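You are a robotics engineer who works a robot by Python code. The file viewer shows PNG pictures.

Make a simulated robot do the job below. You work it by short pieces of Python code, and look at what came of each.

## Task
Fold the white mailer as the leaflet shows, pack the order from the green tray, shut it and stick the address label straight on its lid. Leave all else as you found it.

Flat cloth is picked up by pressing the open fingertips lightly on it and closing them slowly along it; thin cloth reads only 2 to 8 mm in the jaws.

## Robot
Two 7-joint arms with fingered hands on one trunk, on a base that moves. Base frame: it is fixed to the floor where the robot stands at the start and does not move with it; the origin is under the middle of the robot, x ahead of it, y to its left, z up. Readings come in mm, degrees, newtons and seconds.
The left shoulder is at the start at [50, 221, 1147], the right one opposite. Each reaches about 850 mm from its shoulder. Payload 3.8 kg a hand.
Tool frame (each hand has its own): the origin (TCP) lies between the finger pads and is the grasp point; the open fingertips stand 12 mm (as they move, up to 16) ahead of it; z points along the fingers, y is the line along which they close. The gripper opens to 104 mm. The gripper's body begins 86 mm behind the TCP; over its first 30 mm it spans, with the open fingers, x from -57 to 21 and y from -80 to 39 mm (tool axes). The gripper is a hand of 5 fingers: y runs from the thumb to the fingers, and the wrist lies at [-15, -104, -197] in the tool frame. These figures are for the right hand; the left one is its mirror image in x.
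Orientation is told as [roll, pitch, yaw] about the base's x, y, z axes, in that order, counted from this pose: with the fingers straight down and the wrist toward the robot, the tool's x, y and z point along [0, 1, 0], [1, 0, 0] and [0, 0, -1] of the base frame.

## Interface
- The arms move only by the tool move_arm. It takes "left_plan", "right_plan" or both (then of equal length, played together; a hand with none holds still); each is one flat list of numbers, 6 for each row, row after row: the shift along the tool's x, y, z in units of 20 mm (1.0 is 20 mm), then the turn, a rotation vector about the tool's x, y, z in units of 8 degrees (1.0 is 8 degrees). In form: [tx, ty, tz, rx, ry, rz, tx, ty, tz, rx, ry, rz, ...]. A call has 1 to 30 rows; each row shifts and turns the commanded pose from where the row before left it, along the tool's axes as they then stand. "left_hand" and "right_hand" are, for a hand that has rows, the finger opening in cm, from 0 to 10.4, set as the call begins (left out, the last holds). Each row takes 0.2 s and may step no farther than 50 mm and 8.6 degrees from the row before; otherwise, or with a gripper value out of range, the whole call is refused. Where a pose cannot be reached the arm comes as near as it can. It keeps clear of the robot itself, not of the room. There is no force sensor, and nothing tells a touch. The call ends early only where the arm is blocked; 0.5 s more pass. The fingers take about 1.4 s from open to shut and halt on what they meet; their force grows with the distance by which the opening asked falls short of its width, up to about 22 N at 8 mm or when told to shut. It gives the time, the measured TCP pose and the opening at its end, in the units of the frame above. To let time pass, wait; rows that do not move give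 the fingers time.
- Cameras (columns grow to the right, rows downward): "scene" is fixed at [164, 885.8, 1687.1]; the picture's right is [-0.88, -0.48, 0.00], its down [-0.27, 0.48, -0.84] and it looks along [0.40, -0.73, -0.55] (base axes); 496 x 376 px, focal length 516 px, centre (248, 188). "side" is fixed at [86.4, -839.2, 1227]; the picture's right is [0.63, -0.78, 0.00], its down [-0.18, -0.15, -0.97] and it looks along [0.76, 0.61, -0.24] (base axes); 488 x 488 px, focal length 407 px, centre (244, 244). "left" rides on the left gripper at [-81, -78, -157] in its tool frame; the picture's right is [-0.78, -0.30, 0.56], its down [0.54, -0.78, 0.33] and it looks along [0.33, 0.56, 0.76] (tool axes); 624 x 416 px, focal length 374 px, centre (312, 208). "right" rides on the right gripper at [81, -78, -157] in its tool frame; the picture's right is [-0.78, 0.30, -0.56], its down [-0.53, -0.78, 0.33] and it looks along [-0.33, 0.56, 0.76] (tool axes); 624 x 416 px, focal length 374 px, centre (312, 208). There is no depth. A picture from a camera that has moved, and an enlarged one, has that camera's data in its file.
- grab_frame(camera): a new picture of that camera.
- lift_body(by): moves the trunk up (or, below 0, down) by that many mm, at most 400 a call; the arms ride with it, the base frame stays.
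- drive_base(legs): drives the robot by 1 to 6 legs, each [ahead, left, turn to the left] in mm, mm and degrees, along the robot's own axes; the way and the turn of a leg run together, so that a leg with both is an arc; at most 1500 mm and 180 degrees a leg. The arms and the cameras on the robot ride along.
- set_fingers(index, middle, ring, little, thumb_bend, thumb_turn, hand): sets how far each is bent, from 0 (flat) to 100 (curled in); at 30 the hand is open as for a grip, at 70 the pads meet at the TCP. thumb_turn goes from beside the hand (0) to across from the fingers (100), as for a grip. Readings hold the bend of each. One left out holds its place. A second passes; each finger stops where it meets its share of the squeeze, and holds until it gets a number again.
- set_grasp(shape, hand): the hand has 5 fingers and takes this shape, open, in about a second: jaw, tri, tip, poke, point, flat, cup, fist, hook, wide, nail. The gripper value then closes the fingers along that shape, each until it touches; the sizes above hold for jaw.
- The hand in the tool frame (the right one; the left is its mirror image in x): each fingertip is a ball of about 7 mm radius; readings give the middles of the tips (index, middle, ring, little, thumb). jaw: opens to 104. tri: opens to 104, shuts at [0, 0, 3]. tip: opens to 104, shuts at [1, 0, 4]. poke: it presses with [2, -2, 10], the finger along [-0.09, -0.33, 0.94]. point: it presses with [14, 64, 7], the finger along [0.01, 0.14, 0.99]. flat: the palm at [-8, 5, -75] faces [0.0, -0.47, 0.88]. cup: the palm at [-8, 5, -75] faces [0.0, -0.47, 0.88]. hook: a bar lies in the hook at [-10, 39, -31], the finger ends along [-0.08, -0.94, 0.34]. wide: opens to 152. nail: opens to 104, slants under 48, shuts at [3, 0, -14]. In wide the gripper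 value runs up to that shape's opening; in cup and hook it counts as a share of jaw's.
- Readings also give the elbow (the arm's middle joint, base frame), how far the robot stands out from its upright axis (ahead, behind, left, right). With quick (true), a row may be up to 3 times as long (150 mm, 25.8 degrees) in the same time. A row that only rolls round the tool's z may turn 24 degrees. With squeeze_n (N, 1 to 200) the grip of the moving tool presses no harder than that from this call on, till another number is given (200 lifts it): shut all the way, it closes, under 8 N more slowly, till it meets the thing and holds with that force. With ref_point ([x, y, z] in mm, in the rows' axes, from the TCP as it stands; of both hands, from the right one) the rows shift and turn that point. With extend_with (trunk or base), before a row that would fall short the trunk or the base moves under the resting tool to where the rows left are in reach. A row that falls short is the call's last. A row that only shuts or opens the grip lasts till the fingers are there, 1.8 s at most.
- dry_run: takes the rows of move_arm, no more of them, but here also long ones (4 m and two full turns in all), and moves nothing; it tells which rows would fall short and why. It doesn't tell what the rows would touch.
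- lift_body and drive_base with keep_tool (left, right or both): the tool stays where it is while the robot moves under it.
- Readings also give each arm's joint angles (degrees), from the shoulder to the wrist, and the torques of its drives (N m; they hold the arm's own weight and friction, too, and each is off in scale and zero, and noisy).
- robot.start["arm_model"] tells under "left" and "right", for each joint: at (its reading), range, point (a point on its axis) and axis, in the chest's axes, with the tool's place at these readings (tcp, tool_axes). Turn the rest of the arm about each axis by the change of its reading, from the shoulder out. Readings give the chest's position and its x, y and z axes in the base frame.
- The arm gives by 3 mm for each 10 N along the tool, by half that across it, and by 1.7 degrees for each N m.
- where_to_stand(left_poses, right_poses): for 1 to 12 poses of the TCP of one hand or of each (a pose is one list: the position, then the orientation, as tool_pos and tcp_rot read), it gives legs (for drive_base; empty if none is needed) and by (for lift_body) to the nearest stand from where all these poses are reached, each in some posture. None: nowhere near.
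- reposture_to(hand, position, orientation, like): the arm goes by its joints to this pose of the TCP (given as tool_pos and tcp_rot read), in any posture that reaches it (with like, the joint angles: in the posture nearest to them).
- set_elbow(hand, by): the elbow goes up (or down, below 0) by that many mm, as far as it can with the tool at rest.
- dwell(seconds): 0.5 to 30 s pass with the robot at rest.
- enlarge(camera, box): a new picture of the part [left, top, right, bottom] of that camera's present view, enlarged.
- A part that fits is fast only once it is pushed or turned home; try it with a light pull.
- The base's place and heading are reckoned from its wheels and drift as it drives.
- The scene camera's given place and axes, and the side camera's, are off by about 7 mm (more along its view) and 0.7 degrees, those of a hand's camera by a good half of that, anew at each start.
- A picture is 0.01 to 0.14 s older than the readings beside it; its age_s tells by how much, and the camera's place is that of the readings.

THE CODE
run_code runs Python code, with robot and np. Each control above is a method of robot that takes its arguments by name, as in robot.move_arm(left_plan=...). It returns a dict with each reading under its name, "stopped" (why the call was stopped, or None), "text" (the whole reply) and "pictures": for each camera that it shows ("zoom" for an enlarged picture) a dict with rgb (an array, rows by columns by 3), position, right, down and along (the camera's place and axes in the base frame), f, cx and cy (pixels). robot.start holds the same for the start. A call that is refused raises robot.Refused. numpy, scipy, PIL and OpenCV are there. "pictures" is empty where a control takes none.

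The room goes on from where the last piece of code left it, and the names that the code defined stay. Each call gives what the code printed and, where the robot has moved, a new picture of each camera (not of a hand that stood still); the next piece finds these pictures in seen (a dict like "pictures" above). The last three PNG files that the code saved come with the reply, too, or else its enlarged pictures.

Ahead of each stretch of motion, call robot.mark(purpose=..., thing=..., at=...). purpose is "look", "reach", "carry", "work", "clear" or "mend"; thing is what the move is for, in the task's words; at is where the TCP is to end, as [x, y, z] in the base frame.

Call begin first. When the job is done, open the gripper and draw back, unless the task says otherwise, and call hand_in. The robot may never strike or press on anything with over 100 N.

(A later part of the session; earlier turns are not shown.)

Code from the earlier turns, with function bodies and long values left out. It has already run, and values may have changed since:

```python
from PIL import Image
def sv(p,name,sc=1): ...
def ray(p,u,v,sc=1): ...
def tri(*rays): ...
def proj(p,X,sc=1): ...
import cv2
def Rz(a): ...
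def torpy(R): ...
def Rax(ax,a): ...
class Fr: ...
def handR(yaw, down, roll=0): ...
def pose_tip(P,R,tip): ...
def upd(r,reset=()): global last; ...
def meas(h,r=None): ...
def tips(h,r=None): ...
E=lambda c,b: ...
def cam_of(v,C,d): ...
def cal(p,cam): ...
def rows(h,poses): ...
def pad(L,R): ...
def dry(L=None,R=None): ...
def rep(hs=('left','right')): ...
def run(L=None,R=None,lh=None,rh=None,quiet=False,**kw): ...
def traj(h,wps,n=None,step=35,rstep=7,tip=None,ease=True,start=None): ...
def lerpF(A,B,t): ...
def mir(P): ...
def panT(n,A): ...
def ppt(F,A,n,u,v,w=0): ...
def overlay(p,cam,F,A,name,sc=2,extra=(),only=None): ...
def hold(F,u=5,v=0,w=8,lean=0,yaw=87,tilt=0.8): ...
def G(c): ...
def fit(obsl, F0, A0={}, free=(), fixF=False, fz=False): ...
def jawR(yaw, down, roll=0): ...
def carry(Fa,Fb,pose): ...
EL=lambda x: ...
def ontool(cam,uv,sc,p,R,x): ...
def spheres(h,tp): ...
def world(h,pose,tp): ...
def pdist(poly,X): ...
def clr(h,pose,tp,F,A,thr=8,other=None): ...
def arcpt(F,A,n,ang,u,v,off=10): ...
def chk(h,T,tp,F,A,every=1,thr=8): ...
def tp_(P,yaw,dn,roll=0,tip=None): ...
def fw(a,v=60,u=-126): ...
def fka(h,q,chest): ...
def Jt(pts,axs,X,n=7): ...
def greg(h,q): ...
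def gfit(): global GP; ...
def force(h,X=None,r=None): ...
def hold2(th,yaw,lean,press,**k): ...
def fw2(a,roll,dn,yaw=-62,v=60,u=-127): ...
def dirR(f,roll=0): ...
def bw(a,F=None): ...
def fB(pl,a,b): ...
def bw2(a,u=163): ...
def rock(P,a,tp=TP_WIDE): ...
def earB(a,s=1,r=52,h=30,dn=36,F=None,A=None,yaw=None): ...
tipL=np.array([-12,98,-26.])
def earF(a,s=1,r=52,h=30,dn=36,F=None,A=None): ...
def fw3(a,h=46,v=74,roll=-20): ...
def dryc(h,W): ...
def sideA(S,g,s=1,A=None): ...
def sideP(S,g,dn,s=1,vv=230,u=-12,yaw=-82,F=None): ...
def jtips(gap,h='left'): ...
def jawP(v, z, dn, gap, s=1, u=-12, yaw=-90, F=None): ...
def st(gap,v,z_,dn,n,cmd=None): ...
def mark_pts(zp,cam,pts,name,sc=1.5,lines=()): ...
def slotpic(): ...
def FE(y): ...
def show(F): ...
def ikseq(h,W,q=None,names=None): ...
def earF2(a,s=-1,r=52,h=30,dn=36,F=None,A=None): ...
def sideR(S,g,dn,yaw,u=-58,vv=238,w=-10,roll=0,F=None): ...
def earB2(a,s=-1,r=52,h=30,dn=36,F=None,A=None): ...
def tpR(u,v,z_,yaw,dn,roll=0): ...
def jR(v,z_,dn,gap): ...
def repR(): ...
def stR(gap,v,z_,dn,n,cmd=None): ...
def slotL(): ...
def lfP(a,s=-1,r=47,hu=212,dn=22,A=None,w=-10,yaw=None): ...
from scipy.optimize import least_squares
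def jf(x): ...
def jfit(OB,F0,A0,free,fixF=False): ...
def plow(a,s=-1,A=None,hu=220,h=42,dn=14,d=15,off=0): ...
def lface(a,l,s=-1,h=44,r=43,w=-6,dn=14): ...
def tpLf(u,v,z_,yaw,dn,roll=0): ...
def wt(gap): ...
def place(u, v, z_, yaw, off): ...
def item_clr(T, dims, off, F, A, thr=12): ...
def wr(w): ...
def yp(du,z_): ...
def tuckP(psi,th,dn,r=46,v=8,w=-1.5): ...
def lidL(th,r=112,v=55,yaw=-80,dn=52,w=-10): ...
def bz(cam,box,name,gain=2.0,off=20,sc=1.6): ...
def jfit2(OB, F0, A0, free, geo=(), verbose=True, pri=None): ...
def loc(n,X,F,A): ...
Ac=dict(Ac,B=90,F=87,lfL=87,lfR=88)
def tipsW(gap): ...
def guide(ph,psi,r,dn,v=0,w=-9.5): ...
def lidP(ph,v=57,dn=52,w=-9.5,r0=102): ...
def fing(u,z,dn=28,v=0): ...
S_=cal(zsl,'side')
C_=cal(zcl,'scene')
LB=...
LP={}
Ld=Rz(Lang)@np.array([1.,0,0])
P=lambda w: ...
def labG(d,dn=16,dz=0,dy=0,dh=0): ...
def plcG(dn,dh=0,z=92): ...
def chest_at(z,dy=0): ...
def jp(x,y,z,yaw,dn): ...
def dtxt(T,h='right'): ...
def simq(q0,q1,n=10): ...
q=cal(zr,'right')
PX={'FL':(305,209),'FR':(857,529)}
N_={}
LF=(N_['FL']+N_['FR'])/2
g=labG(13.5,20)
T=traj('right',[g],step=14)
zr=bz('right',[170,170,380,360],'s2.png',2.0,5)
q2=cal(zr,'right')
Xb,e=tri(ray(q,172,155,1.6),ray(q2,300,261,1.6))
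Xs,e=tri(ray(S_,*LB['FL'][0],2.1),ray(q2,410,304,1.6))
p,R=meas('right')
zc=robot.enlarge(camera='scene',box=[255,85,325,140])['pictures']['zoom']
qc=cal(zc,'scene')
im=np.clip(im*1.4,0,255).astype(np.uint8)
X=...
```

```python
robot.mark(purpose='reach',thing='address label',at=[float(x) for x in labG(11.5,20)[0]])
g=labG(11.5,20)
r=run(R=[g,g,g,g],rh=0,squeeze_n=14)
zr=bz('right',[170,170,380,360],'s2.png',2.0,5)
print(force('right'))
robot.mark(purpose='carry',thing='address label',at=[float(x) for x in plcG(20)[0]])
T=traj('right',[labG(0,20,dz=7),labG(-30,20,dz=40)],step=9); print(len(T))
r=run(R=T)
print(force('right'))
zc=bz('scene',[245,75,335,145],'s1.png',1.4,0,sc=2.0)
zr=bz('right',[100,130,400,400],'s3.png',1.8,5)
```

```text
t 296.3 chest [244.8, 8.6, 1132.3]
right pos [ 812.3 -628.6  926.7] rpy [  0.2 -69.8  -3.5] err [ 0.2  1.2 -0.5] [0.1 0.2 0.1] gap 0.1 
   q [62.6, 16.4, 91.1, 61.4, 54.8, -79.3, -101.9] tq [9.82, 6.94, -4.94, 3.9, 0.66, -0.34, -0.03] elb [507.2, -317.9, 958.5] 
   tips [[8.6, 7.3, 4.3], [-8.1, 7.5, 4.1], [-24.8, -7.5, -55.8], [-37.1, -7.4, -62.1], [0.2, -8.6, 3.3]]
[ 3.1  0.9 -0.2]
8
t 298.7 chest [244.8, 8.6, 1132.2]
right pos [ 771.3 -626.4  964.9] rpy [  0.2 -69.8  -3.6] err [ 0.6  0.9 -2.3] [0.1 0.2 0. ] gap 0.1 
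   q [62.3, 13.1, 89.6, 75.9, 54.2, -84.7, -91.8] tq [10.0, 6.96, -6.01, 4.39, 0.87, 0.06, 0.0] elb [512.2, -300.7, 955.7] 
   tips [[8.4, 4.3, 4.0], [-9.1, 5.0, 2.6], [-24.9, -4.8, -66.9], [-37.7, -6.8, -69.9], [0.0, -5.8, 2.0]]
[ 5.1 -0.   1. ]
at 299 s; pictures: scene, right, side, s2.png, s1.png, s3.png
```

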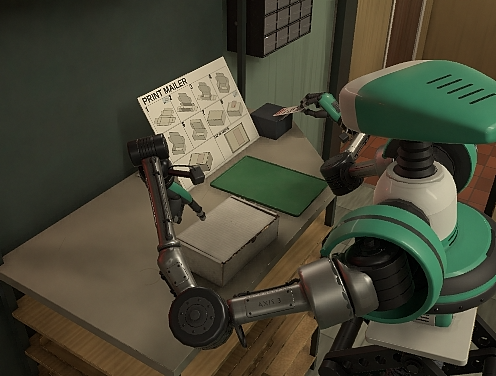

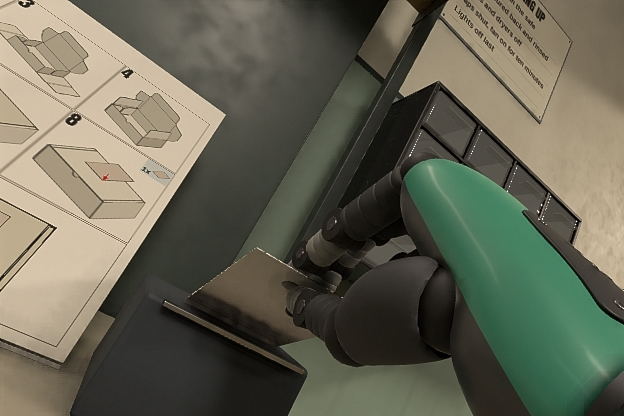

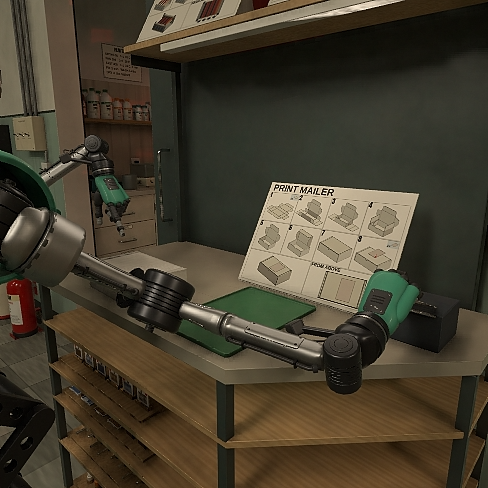

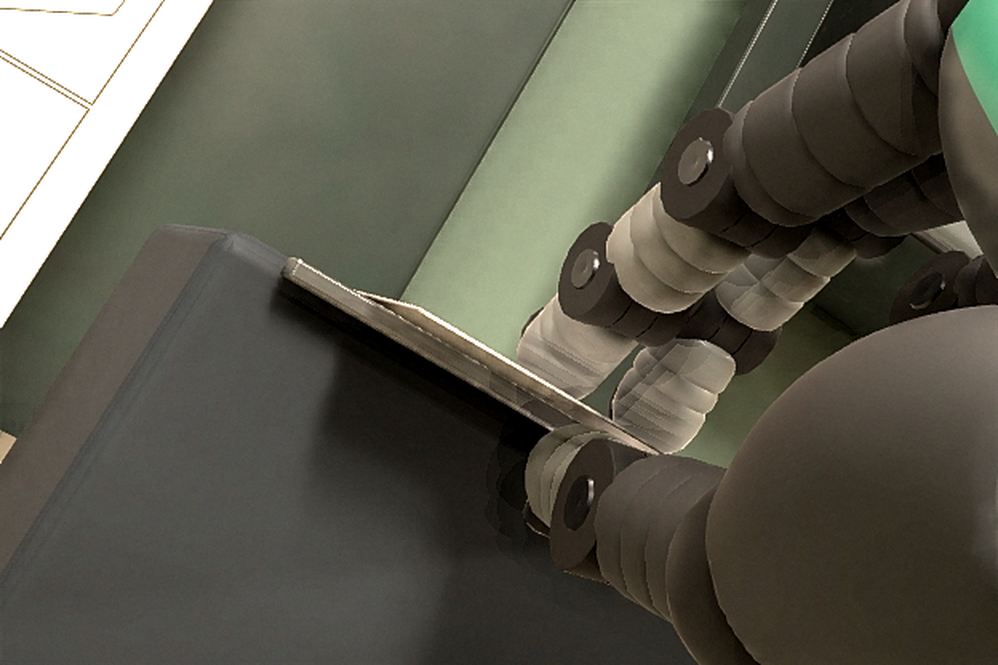

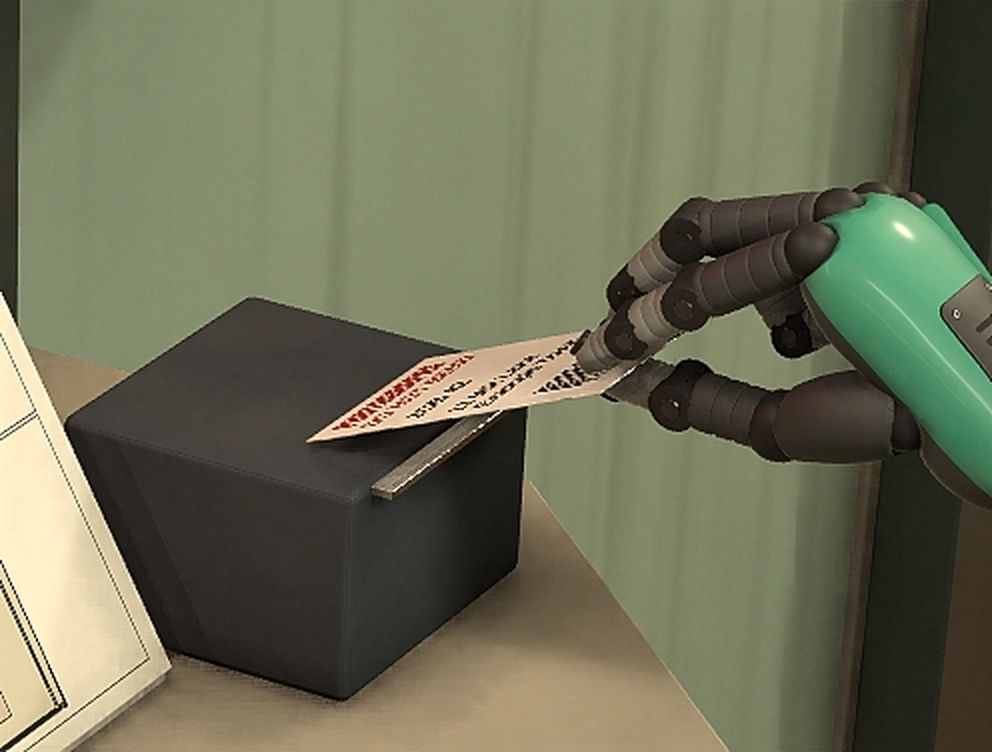

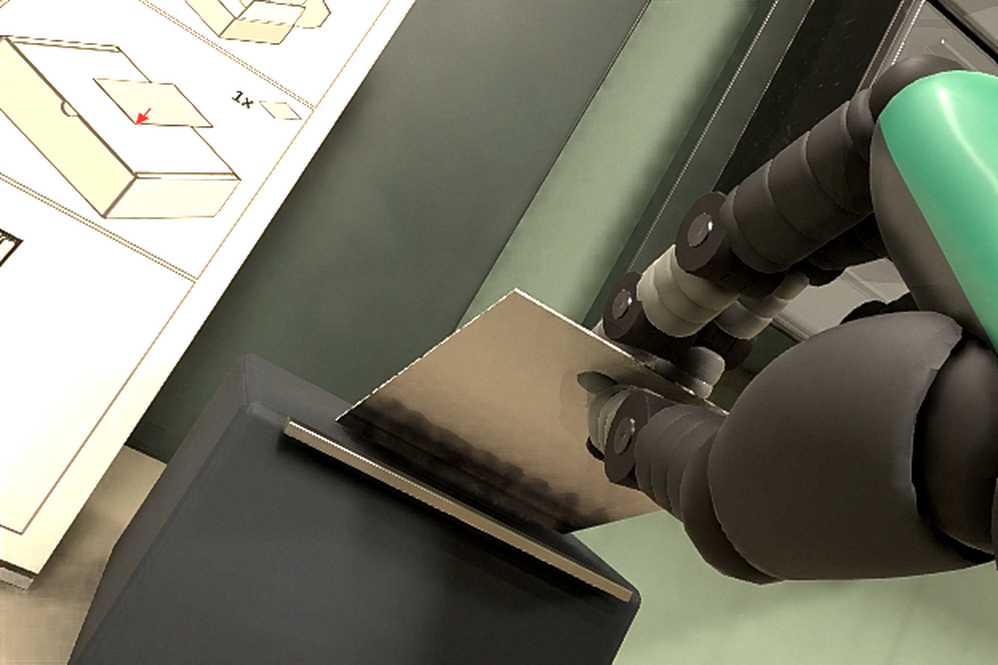

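```python
pl=G('left'); zc=bz('scene',[165,185,290,290],'s1.png',1.5,5,sc=2.0); sv(pl,'s2.png',1.5)
above=plcG(22,z=135)
for xm,zm in((740,1030),(790,1020)):
  for dnm in(20,30,42,55):
    zz=zm+(dnm-20)*0.8
    W=[jp(755,-570,1005,-4,22),jp(xm,-400,zz,-5,dnm),jp(xm-10,-220,zz,-6,dnm),jp(680,-70,1005,-8,(dnm+22)/2),above]
    T=traj('right',W,step=40)
    print(xm,dnm,len(T),dtxt(T)[:260])
```

```text
740 20 18 every row is in reach
740 30 18 right hand would fall short: row 10, 11, 12, 13, 14, 15, 16, 17, 18 (row 10: joint 4 at its end (1 is at the shoulder); short by 30.0 mm and 0.0 degrees; another posture of the arm reaches the last pose; with extend_with the robot looks for a place from which 
740 42 18 right hand would fall short: row 10, 11, 12, 13, 14, 15, 16, 17, 18 (row 10: joint 4 at its end (1 is at the shoulder); short by 41.0 mm and 0.0 degrees; another posture of the arm reaches the last pose; with extend_with the robot looks for a place from which 
740 55 19 right hand would fall short: row 12, 13, 14, 15, 16, 17, 18, 19 (row 12: joint 4 at its end (1 is at the shoulder); short by 38.0 mm and 1.0 degrees; another posture of the arm reaches the last pose; with extend_with the robot looks for a place from which the 
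790 20 19 every row is in reach
790 30 19 every row is in reach
790 42 19 right hand would fall short: row 15, 16 (row 15: joint 4 at its end (1 is at the shoulder); short by 31.0 mm and 2.0 degrees; another posture of the arm reaches the last pose; with extend_with the robot looks for a place from which the rows are in reach)
790 55 19 right hand would fall short: row 15, 16, 17, 18 (row 15: joint 4 at its end (1 is at the shoulder); short by 43.0 mm and 4.0 degrees; another posture of the arm reaches the last pose; with extend_with the robot looks for a place from which the rows are in reac
at 299 s; pictures: scene, side, s1.png, s2.png
```

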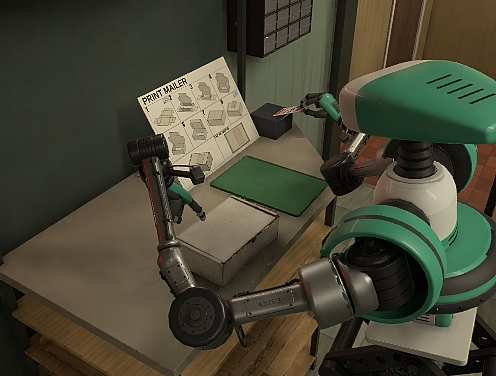

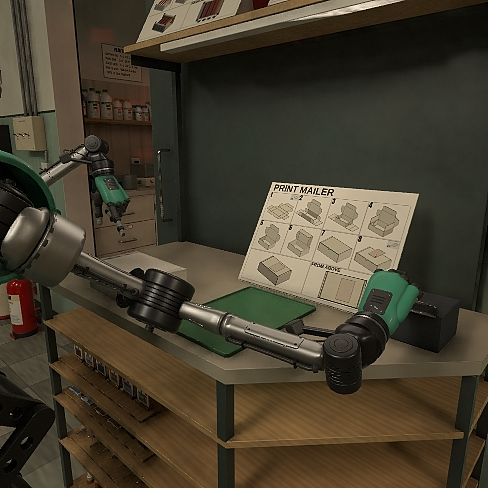

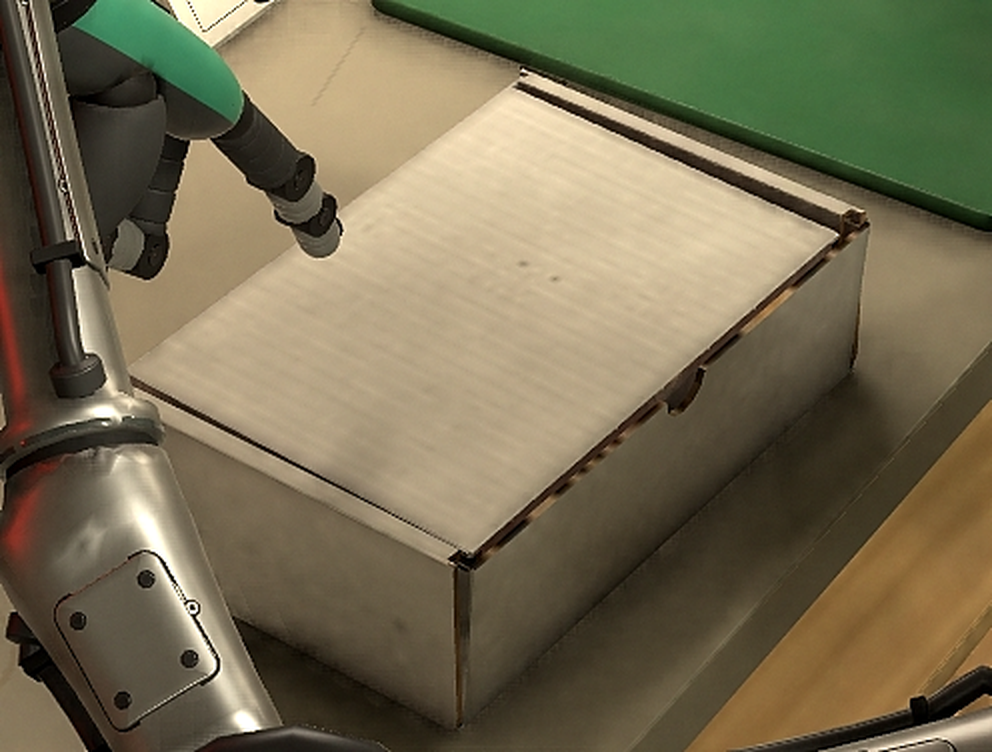

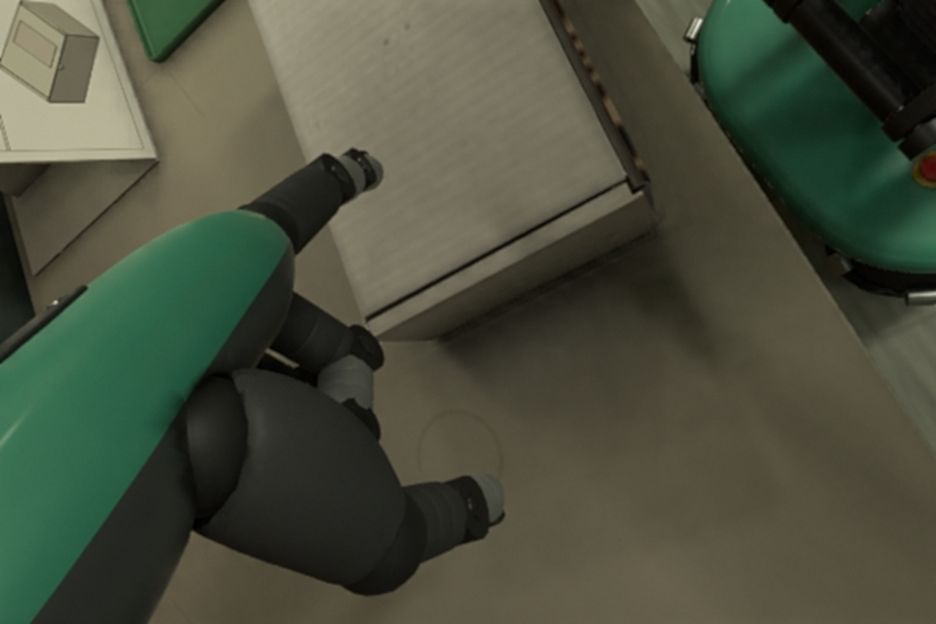

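```python
W=[jp(755,-575,1005,-4,21),jp(760,-400,1025,-5,21),jp(745,-220,1020,-6,21),jp(680,-70,1005,-8,21),plcG(20,z=132)]
T=traj('right',W,step=38); s=dtxt(T); print(len(T),s)
assert s.startswith('every')
robot.mark(purpose='carry',thing='address label',at=[float(x) for x in plcG(12,z=92)[0]])
r=run(R=T)
zc=bz('scene',[165,165,300,280],'s1.png',1.4,5,sc=2.0); pl=G('left'); sv(pl,'s2.png',1.5); zr=bz('right',[0,130,400,416],'s3.png',1.8,5)
```

```text
19 every row is in reach
t 304.8 chest [244.6, 8.7, 1132.6]
right pos [635.9  -5.  985.8] rpy [ -0.4 -69.8  -7.9] err [-1.3 -1.7 -0.2] [-0.1  0.2 -0.2] gap 0.1 
   q [0.2, 12.1, -57.8, 132.0, 82.4, 62.6, -112.1] tq [2.09, 0.06, 2.92, 6.88, -0.43, -0.62, -0.03] elb [259.4, -246.8, 834.8] 
   tips [[8.4, 4.3, 4.0], [-9.5, 5.5, 3.7], [-24.9, -4.8, -66.9], [-37.7, -6.8, -69.9], [-0.1, -5.7, 2.4]]
at 305 s; pictures: scene, right, side, s1.png, s2.png, s3.png
```

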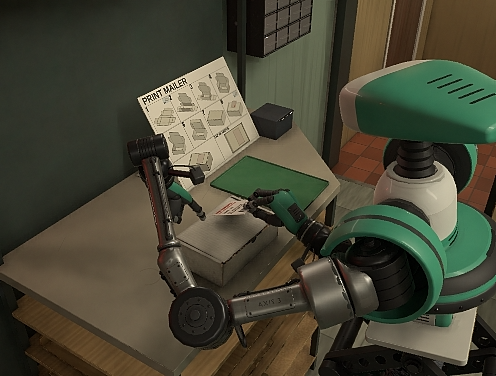

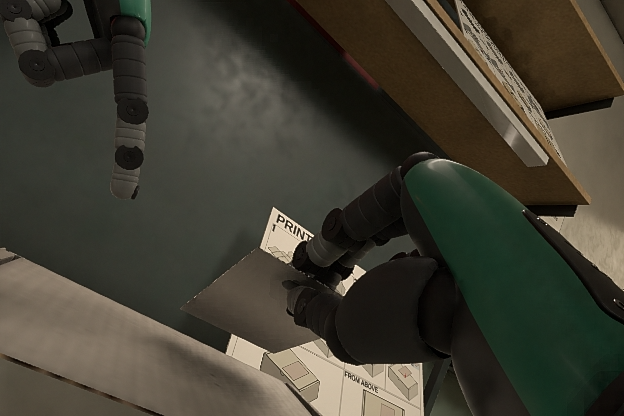

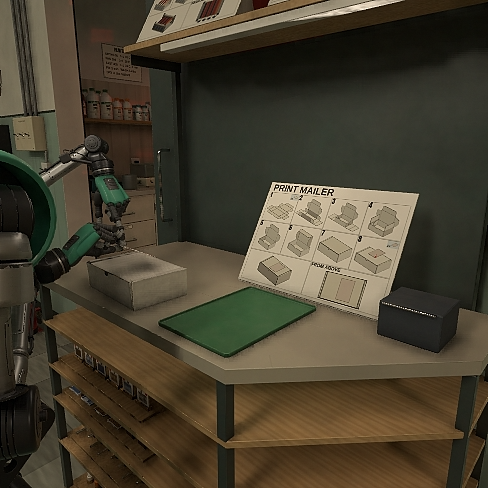

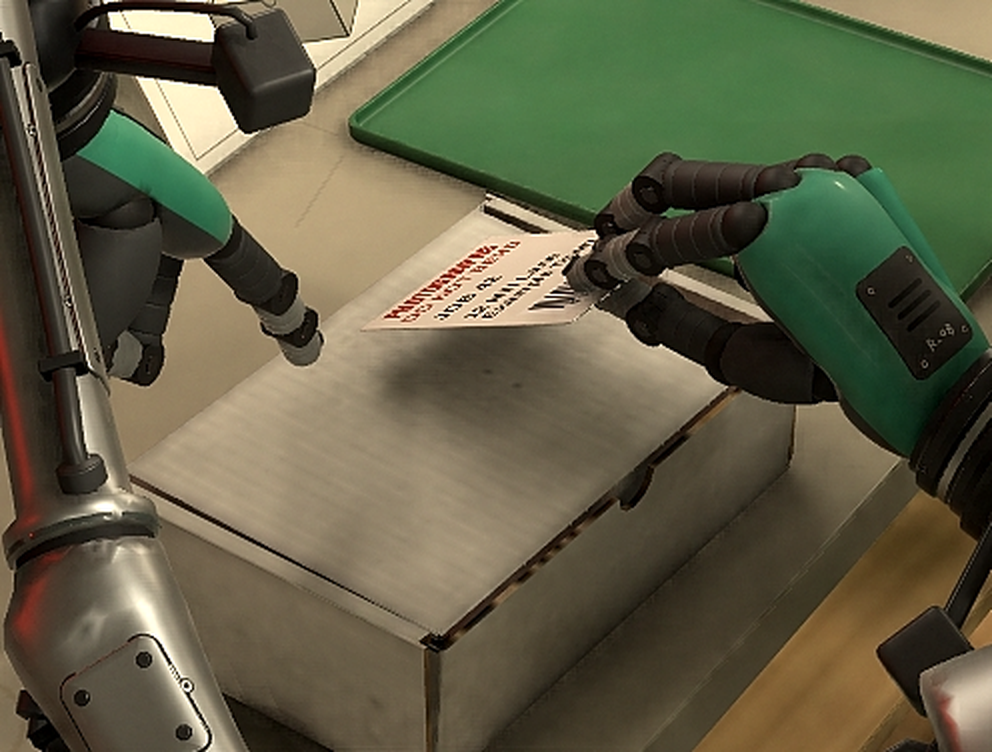

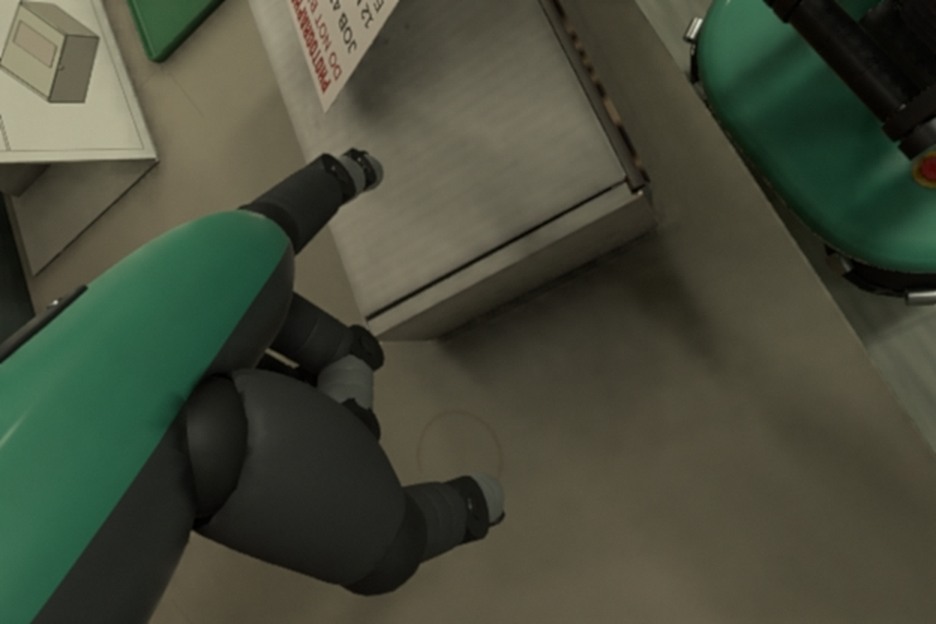

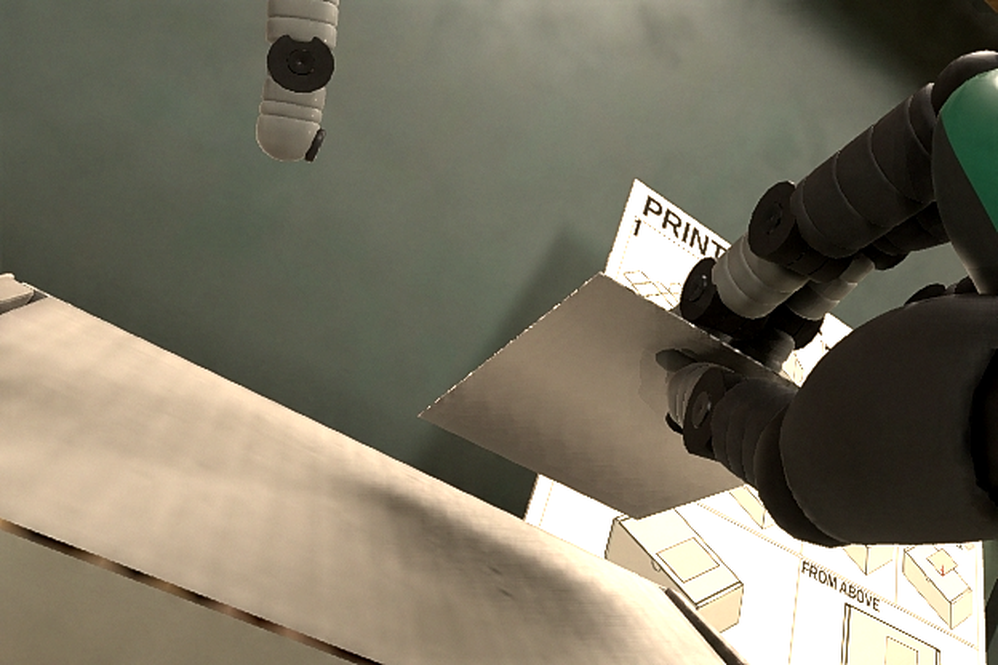

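```python
zs=bz('side',[82,225,192,320],'s1.png',2.0,15,sc=2.2)
zc2=bz('scene',[178,185,288,268],'s2.png',1.5,5,sc=2.2)
zl=bz('left',[150,0,450,230],'s3.png',1.8,15,sc=1.8)
```

```text
at 305 s; pictures: s1.png, s2.png, s3.png
```

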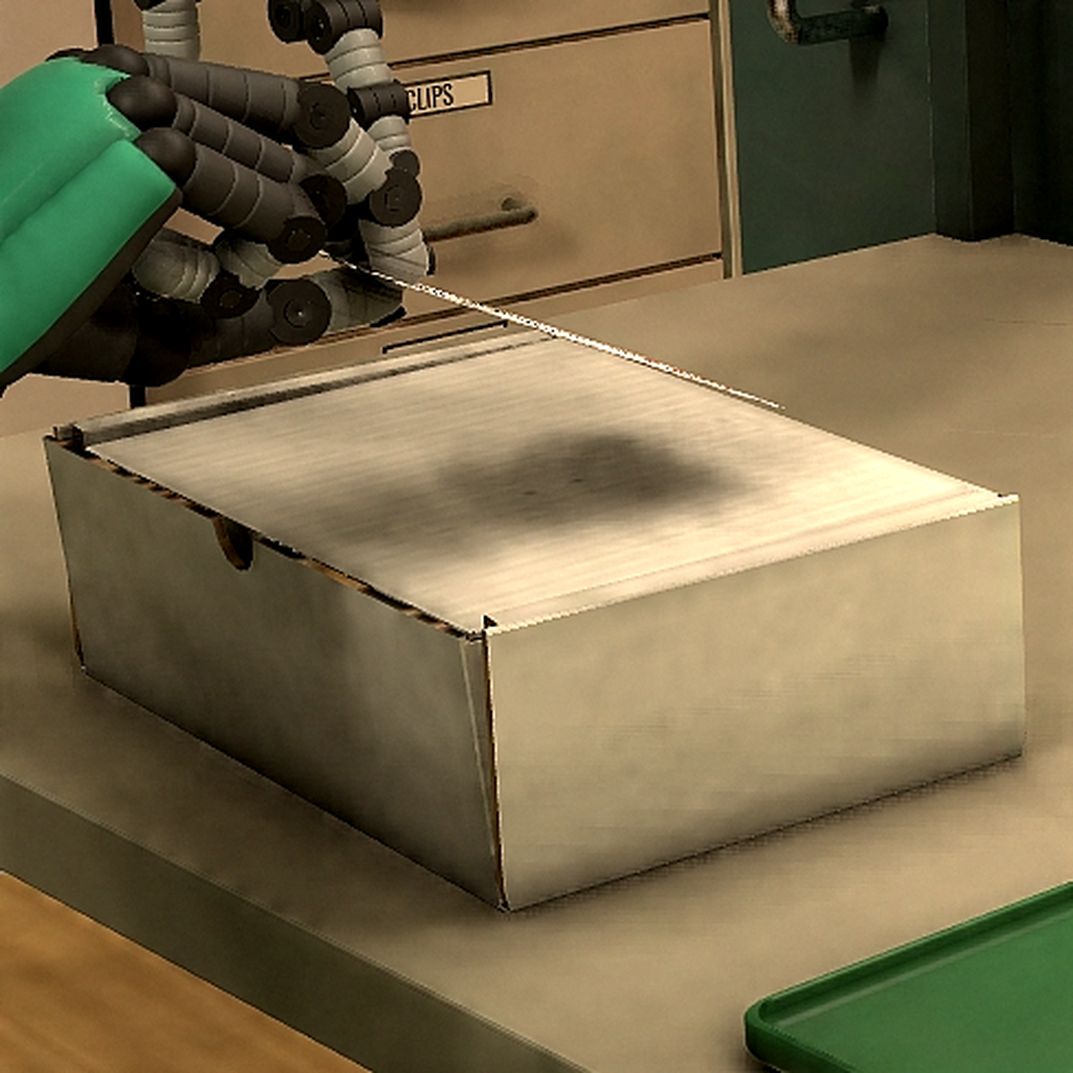

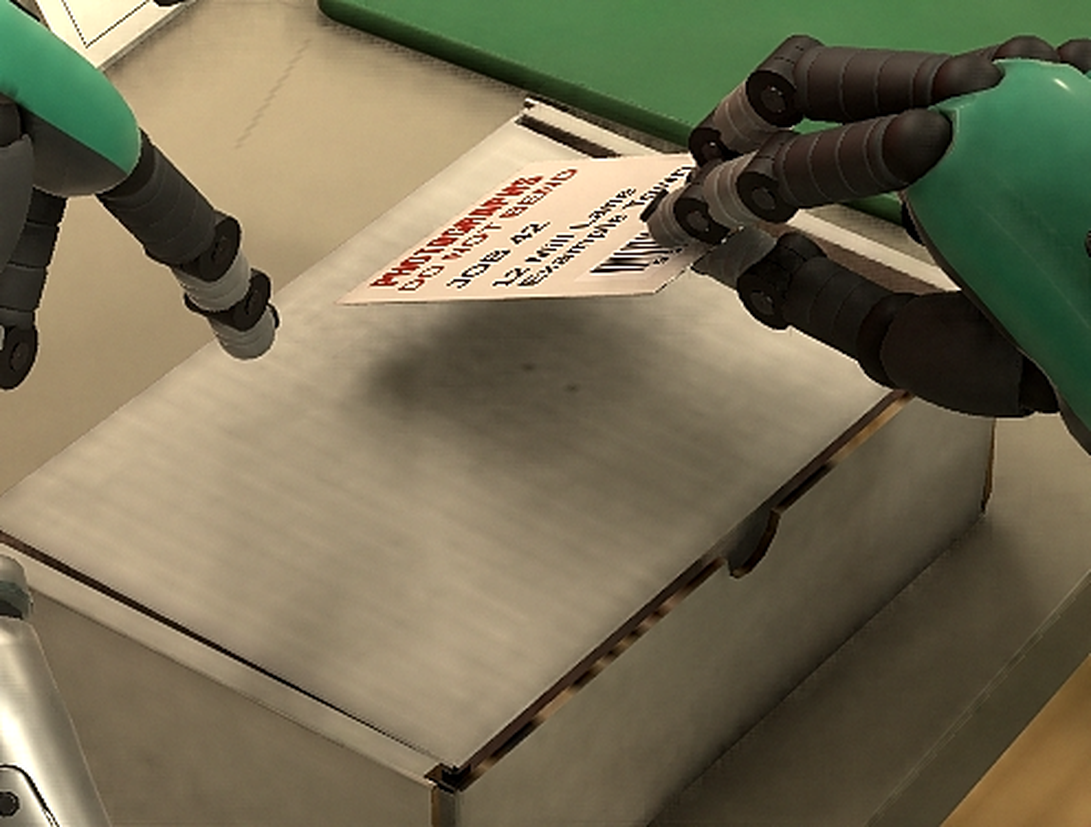

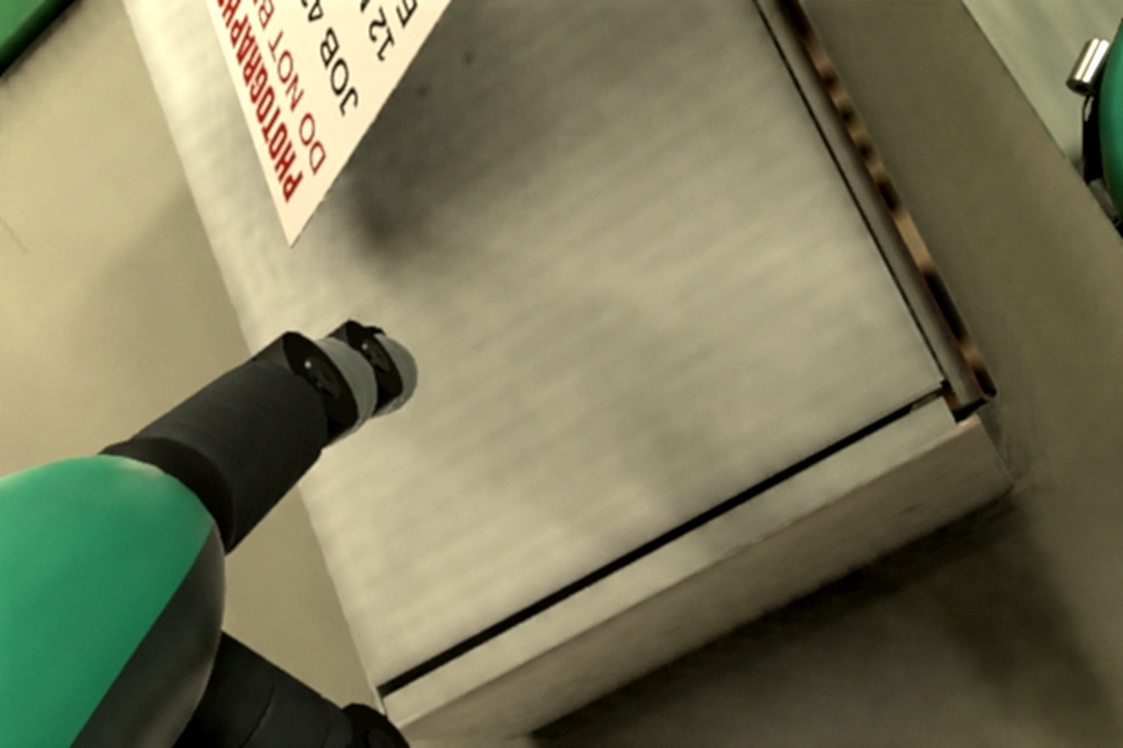

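```python
def rect(c,R,L,Wd): return {'BL':c+R@[L/2,Wd/2,0],'BR':c+R@[L/2,-Wd/2,0],'FL':c+R@[-L/2,Wd/2,0],'FR':c+R@[-L/2,-Wd/2,0]}
def yprR(y,p,r): return Rz(y)@Rax([0,1,0],p)@Rax([1,0,0],r)
def fit2(O,x0,pri=None):
    cams=['scene','side','left','right']
    def un(x): return rect(x[:3],yprR(*x[3:6]),114,76),rect(x[6:9],yprR(x[9],x[10],0),x[11],x[12])
    def f(x):
        a,b=un(x); out=[]
        for p,c,sc,ob,k,px in O:
            q=cal(p,c); D=a if ob=='lab' else b; off=x[13+2*cams.index(c):15+2*cams.index(c)]
            P_=[D[n] for n in k.split('-')]; dep=(P_[0]-q['position'])@q['along']; s=dep/q['f']/sc
            U=[proj(q,X,sc)*s+off for X in P_]; t=np.array(px)*s
            if len(U)==1: out+=list(U[0]-t)
            else:
                d=(U[1]-U[0]); d/=np.linalg.norm(d); out.append(d[0]*(t-U[0])[1]-d[1]*(t-U[0])[0])
        return np.r_[out,x[13:]*0.25,(x[11]-145)*0.2,(x[12]-210)*0.2]
    s=least_squares(f,np.r_[x0,np.zeros(8)]); x=s.x
    print('label',x[:6].round(1),'lid',x[6:13].round(1),'off',x[13:].round(1)); print(s.fun.round(1)); return x
O=[(zc2,'scene',2.2,'lab','BL',(338,303)),(zc2,'scene',2.2,'lab','BR',(527,162)),(zc2,'scene',2.2,'lab','FL',(654,293)),(zc2,'scene',2.2,'lab','BR-FR',(690,154)),
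(zc2,'scene',2.2,'lid','BR',(516,120)),(zc2,'scene',2.2,'lid','FL',(458,768)),(zc2,'scene',2.2,'lid','BL-BR',(0,495)),(zc2,'scene',2.2,'lid','BL-FL',(0,530)),(zc2,'scene',2.2,'lid','FL-FR',(897,390)),
(zl,'left',1.8,'lab','BL',(291,247)),(zl,'left',1.8,'lab','BL-BR',(207,0)),(zl,'left',1.8,'lab','BL-FL',(452,0)),
(zl,'left',1.8,'lid','BL',(376,688)),(zl,'left',1.8,'lid','FL',(943,381)),(zl,'left',1.8,'lid','BL-BR',(120,0)),(zl,'left',1.8,'lid','FL-FR',(753,0)),
(zs,'side',2.2,'lab','BR',(783,407)),(zs,'side',2.2,'lid','FL',(87,449)),(zs,'side',2.2,'lid','BL',(550,337)),(zs,'side',2.2,'lid','BR-BL',(990,491)),
(zr,'right',1.6,'lab','FL',(602,272)),(zr,'right',1.6,'lab','BL',(418,415)),(zr,'right',1.6,'lab','BR',(637,519)),(zr,'right',1.6,'lab','FL-FR',(800,384)),(zr,'right',1.6,'lab','BR-FR',(745,487)),
(zr,'right',1.6,'lid','BL',(35,291)),(zr,'right',1.6,'lid','BR',(664,589))]
x=fit2(O,[676,-10,970,-8,22,0,688,10,923,-8,-2,145,210])
labc,labR=x[:3],yprR(*x[3:6]); lidc,lidR=x[6:9],yprR(x[9],x[10],0)
for k,v in rect(labc,labR,114,76).items(): print(k,((v-lidc)@lidR).round(1))
p,R=meas('right'); print('label in tool',(R.T@(labc-p)).round(1)); print('tips in label',((tips('right')-labc)@labR).round(1))
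```

```text
label [673.1 -11.  964.6 -10.1  26.3  -1.7] lid [687.6  14.1 917.   -6.7  -2.3 143.4 212.5] off [-1.4 -2.9  1.2 -2.4 -2.6 -3.   1.  -1.4]
[-0.9  0.3  1.1  0.2  0.3  0.3  0.1  0.6 -0.6 -1.   0.6 -1.2  0.4  1.4 -0.2 -0.1  1.   0.3  0.9  0.3  1.  -0.3 -0.1  0.4 -0.4  0.1 -0.9  0.3  1.4
 -0.6  0.3  0.2  0.  -0.6  0.1  0.2  0.2 -0.   0.1  0.9  0.5 -0.7 -0.6 -0.3 -0.7  0.3 -0.6 -0.6 -0.7  0.2 -0.4 -0.3  0.5]
BL [42.1  8.3 19.7]
BR [ 38.7 -67.6  21.8]
FL [-57.9  14.3  74.1]
FR [-61.3 -61.6  76.2]
label in tool [-0.5 -6.9 42.7]
tips in label [[ -39.9    7.7    7.2]
 [ -39.8  -10.2    8.1]
 [-108.5  -27.3   -9.8]
 [-110.9  -40.2  -12.3]
 [ -40.2   -0.7   -3.1]]
at 305 s; pictures: none, as the robot has not moved
```

```python
dzc=np.array([0,0,2.5]); labc=x[:3]+dzc; lidc=x[6:9]+dzc; lidY=x[9]
Lp=lambda a,b,c=0: lidc+lidR@np.array([a,b,c],float)
Mc=Fr(lidc[0],lidc[1],lidY); Ac=dict(Ac,lid=92.3,tuck=90,F=86,lfL=88,lfR=88,B=90)
p,R=meas('right'); relR=R.T@labR; relE=R.T@(labc+labR@[57,0,0]-p)   # label axes, rear-edge centre in the tool frame
def handFor(E,pitch):
    Rl=yprR(lidY,pitch,0); Rh=Rl@relR.T; return E-Rh@relE,Rh
E0=Lp(57,-20.5,4.5)
h1=handFor(E0,26.3); print(h1[0].round(1),torpy(h1[1]).round(1))
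def pinL(a,b,c,dn=48,yaw=-82): return pose_tip(Lp(a,b,c),handR(lidY+yaw,dn,0),np.array(last['left_fingertips'][0]))
l1=pinL(47,-8,34)
TR=traj('right',[h1],step=8); TL=traj('left',[pinL(38,25,52),l1],n=len(TR)+2,tip=tipL)
for w in (h1,): print(clr('right',w,last['right_fingertips'],Mc,Ac,15,world('left',l1,last['left_fingertips'])))
print(clr('left',pinL(47,-20,7),last['left_fingertips'],Mc,Ac,15))
dry(TL,TR)
dryc('left',[pinL(47,-20,6),pinL(0,-20,4),pinL(-48,-20,4)])
```

```text
[653.4  -3.1 970.3] [  4.  -69.7  -9.4]
[]
['lid:index 6', 'lid:index_tip -3', 'lid:thumb_tip 13', 'lfL:thumb_tip 14', 'stL:thumb_tip 10', 'IL:thumb_tip 11']
6 rows: every row is in reach
left fingertips at the last pose, as now bent (base frame): [[736.0, -1.0, 956.0], [756.0, 85.0, 1023.0], [770.0, 86.0, 1028.0], [782.0, 85.0, 1032.0], [745.0, 122.0, 971.0]]
right fingertips at the last pose, as now bent (base frame): [[659.0, 5.0, 973.0], [658.0, -12.0, 973.0], [588.0, -22.0, 989.0], [582.0, -33.0, 988.0], [654.0, -3.0, 965.0]]
every row is in reach
at 305 s; pictures: scene, side
```

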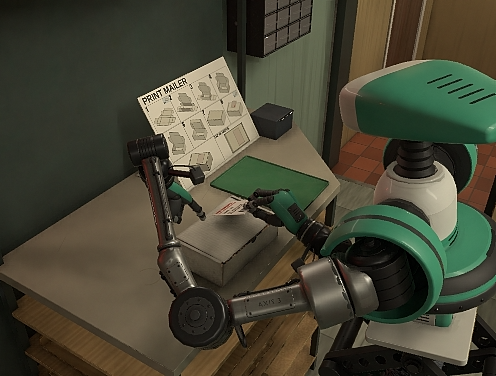

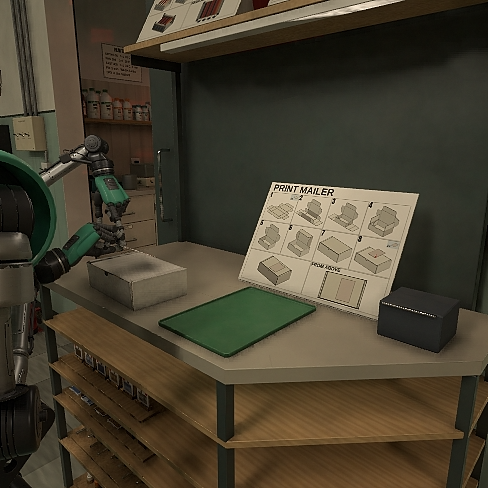

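```python
robot.mark(purpose='carry',thing='address label',at=[float(a) for a in h1[0]])
r=run(L=TL,R=TR)
zc2=bz('scene',[172,180,288,268],'s1.png',1.5,5,sc=2.2)
zl=bz('left',[110,0,480,300],'s2.png',1.7,15,sc=1.8)
zr=bz('right',[0,150,400,416],'s3.png',1.8,5,sc=1.8)
zs=robot.enlarge(camera='side',box=[82,225,192,320])['pictures']['zoom']
```

```text
t 306.4 chest [244.7, 8.5, 1132.7]
left pos [745.9  98.  964.6] rpy [ -0.3  20.3 -88.8] err [ 3.2 -1.6 -0.5] [0.3 0.3 0. ] gap 110.1 
   q [82.3, 25.8, -55.4, 85.6, 81.6, -101.3, -35.5] tq [16.74, -1.78, 5.99, 2.47, 0.05, 0.0, -0.16] elb [541.3, 341.8, 1062.8] 
   tips [[-12.9, 95.9, -24.5], [10.1, -7.7, -58.3], [23.0, -9.7, -63.3], [36.2, -9.6, -66.7], [-0.3, -25.1, 3.1]]
right pos [653.4  -3.5 970.7] rpy [  3.4 -69.6  -8.9] err [ 0.  -0.4  0.4] [-0.2  0.2 -0.1] gap 0.1 
   q [1.5, 14.2, -55.2, 129.9, 85.1, 60.3, -106.9] tq [2.6, -0.63, 2.7, 6.88, -0.51, -0.5, -0.08] elb [266.6, -263.3, 835.9] 
   tips [[8.4, 4.3, 4.0], [-9.5, 5.5, 3.7], [-24.9, -4.8, -66.9], [-37.7, -6.8, -69.9], [-0.1, -5.7, 2.4]]
at 306 s; pictures: scene, right, left, side, s1.png, s2.png, s3.png
```

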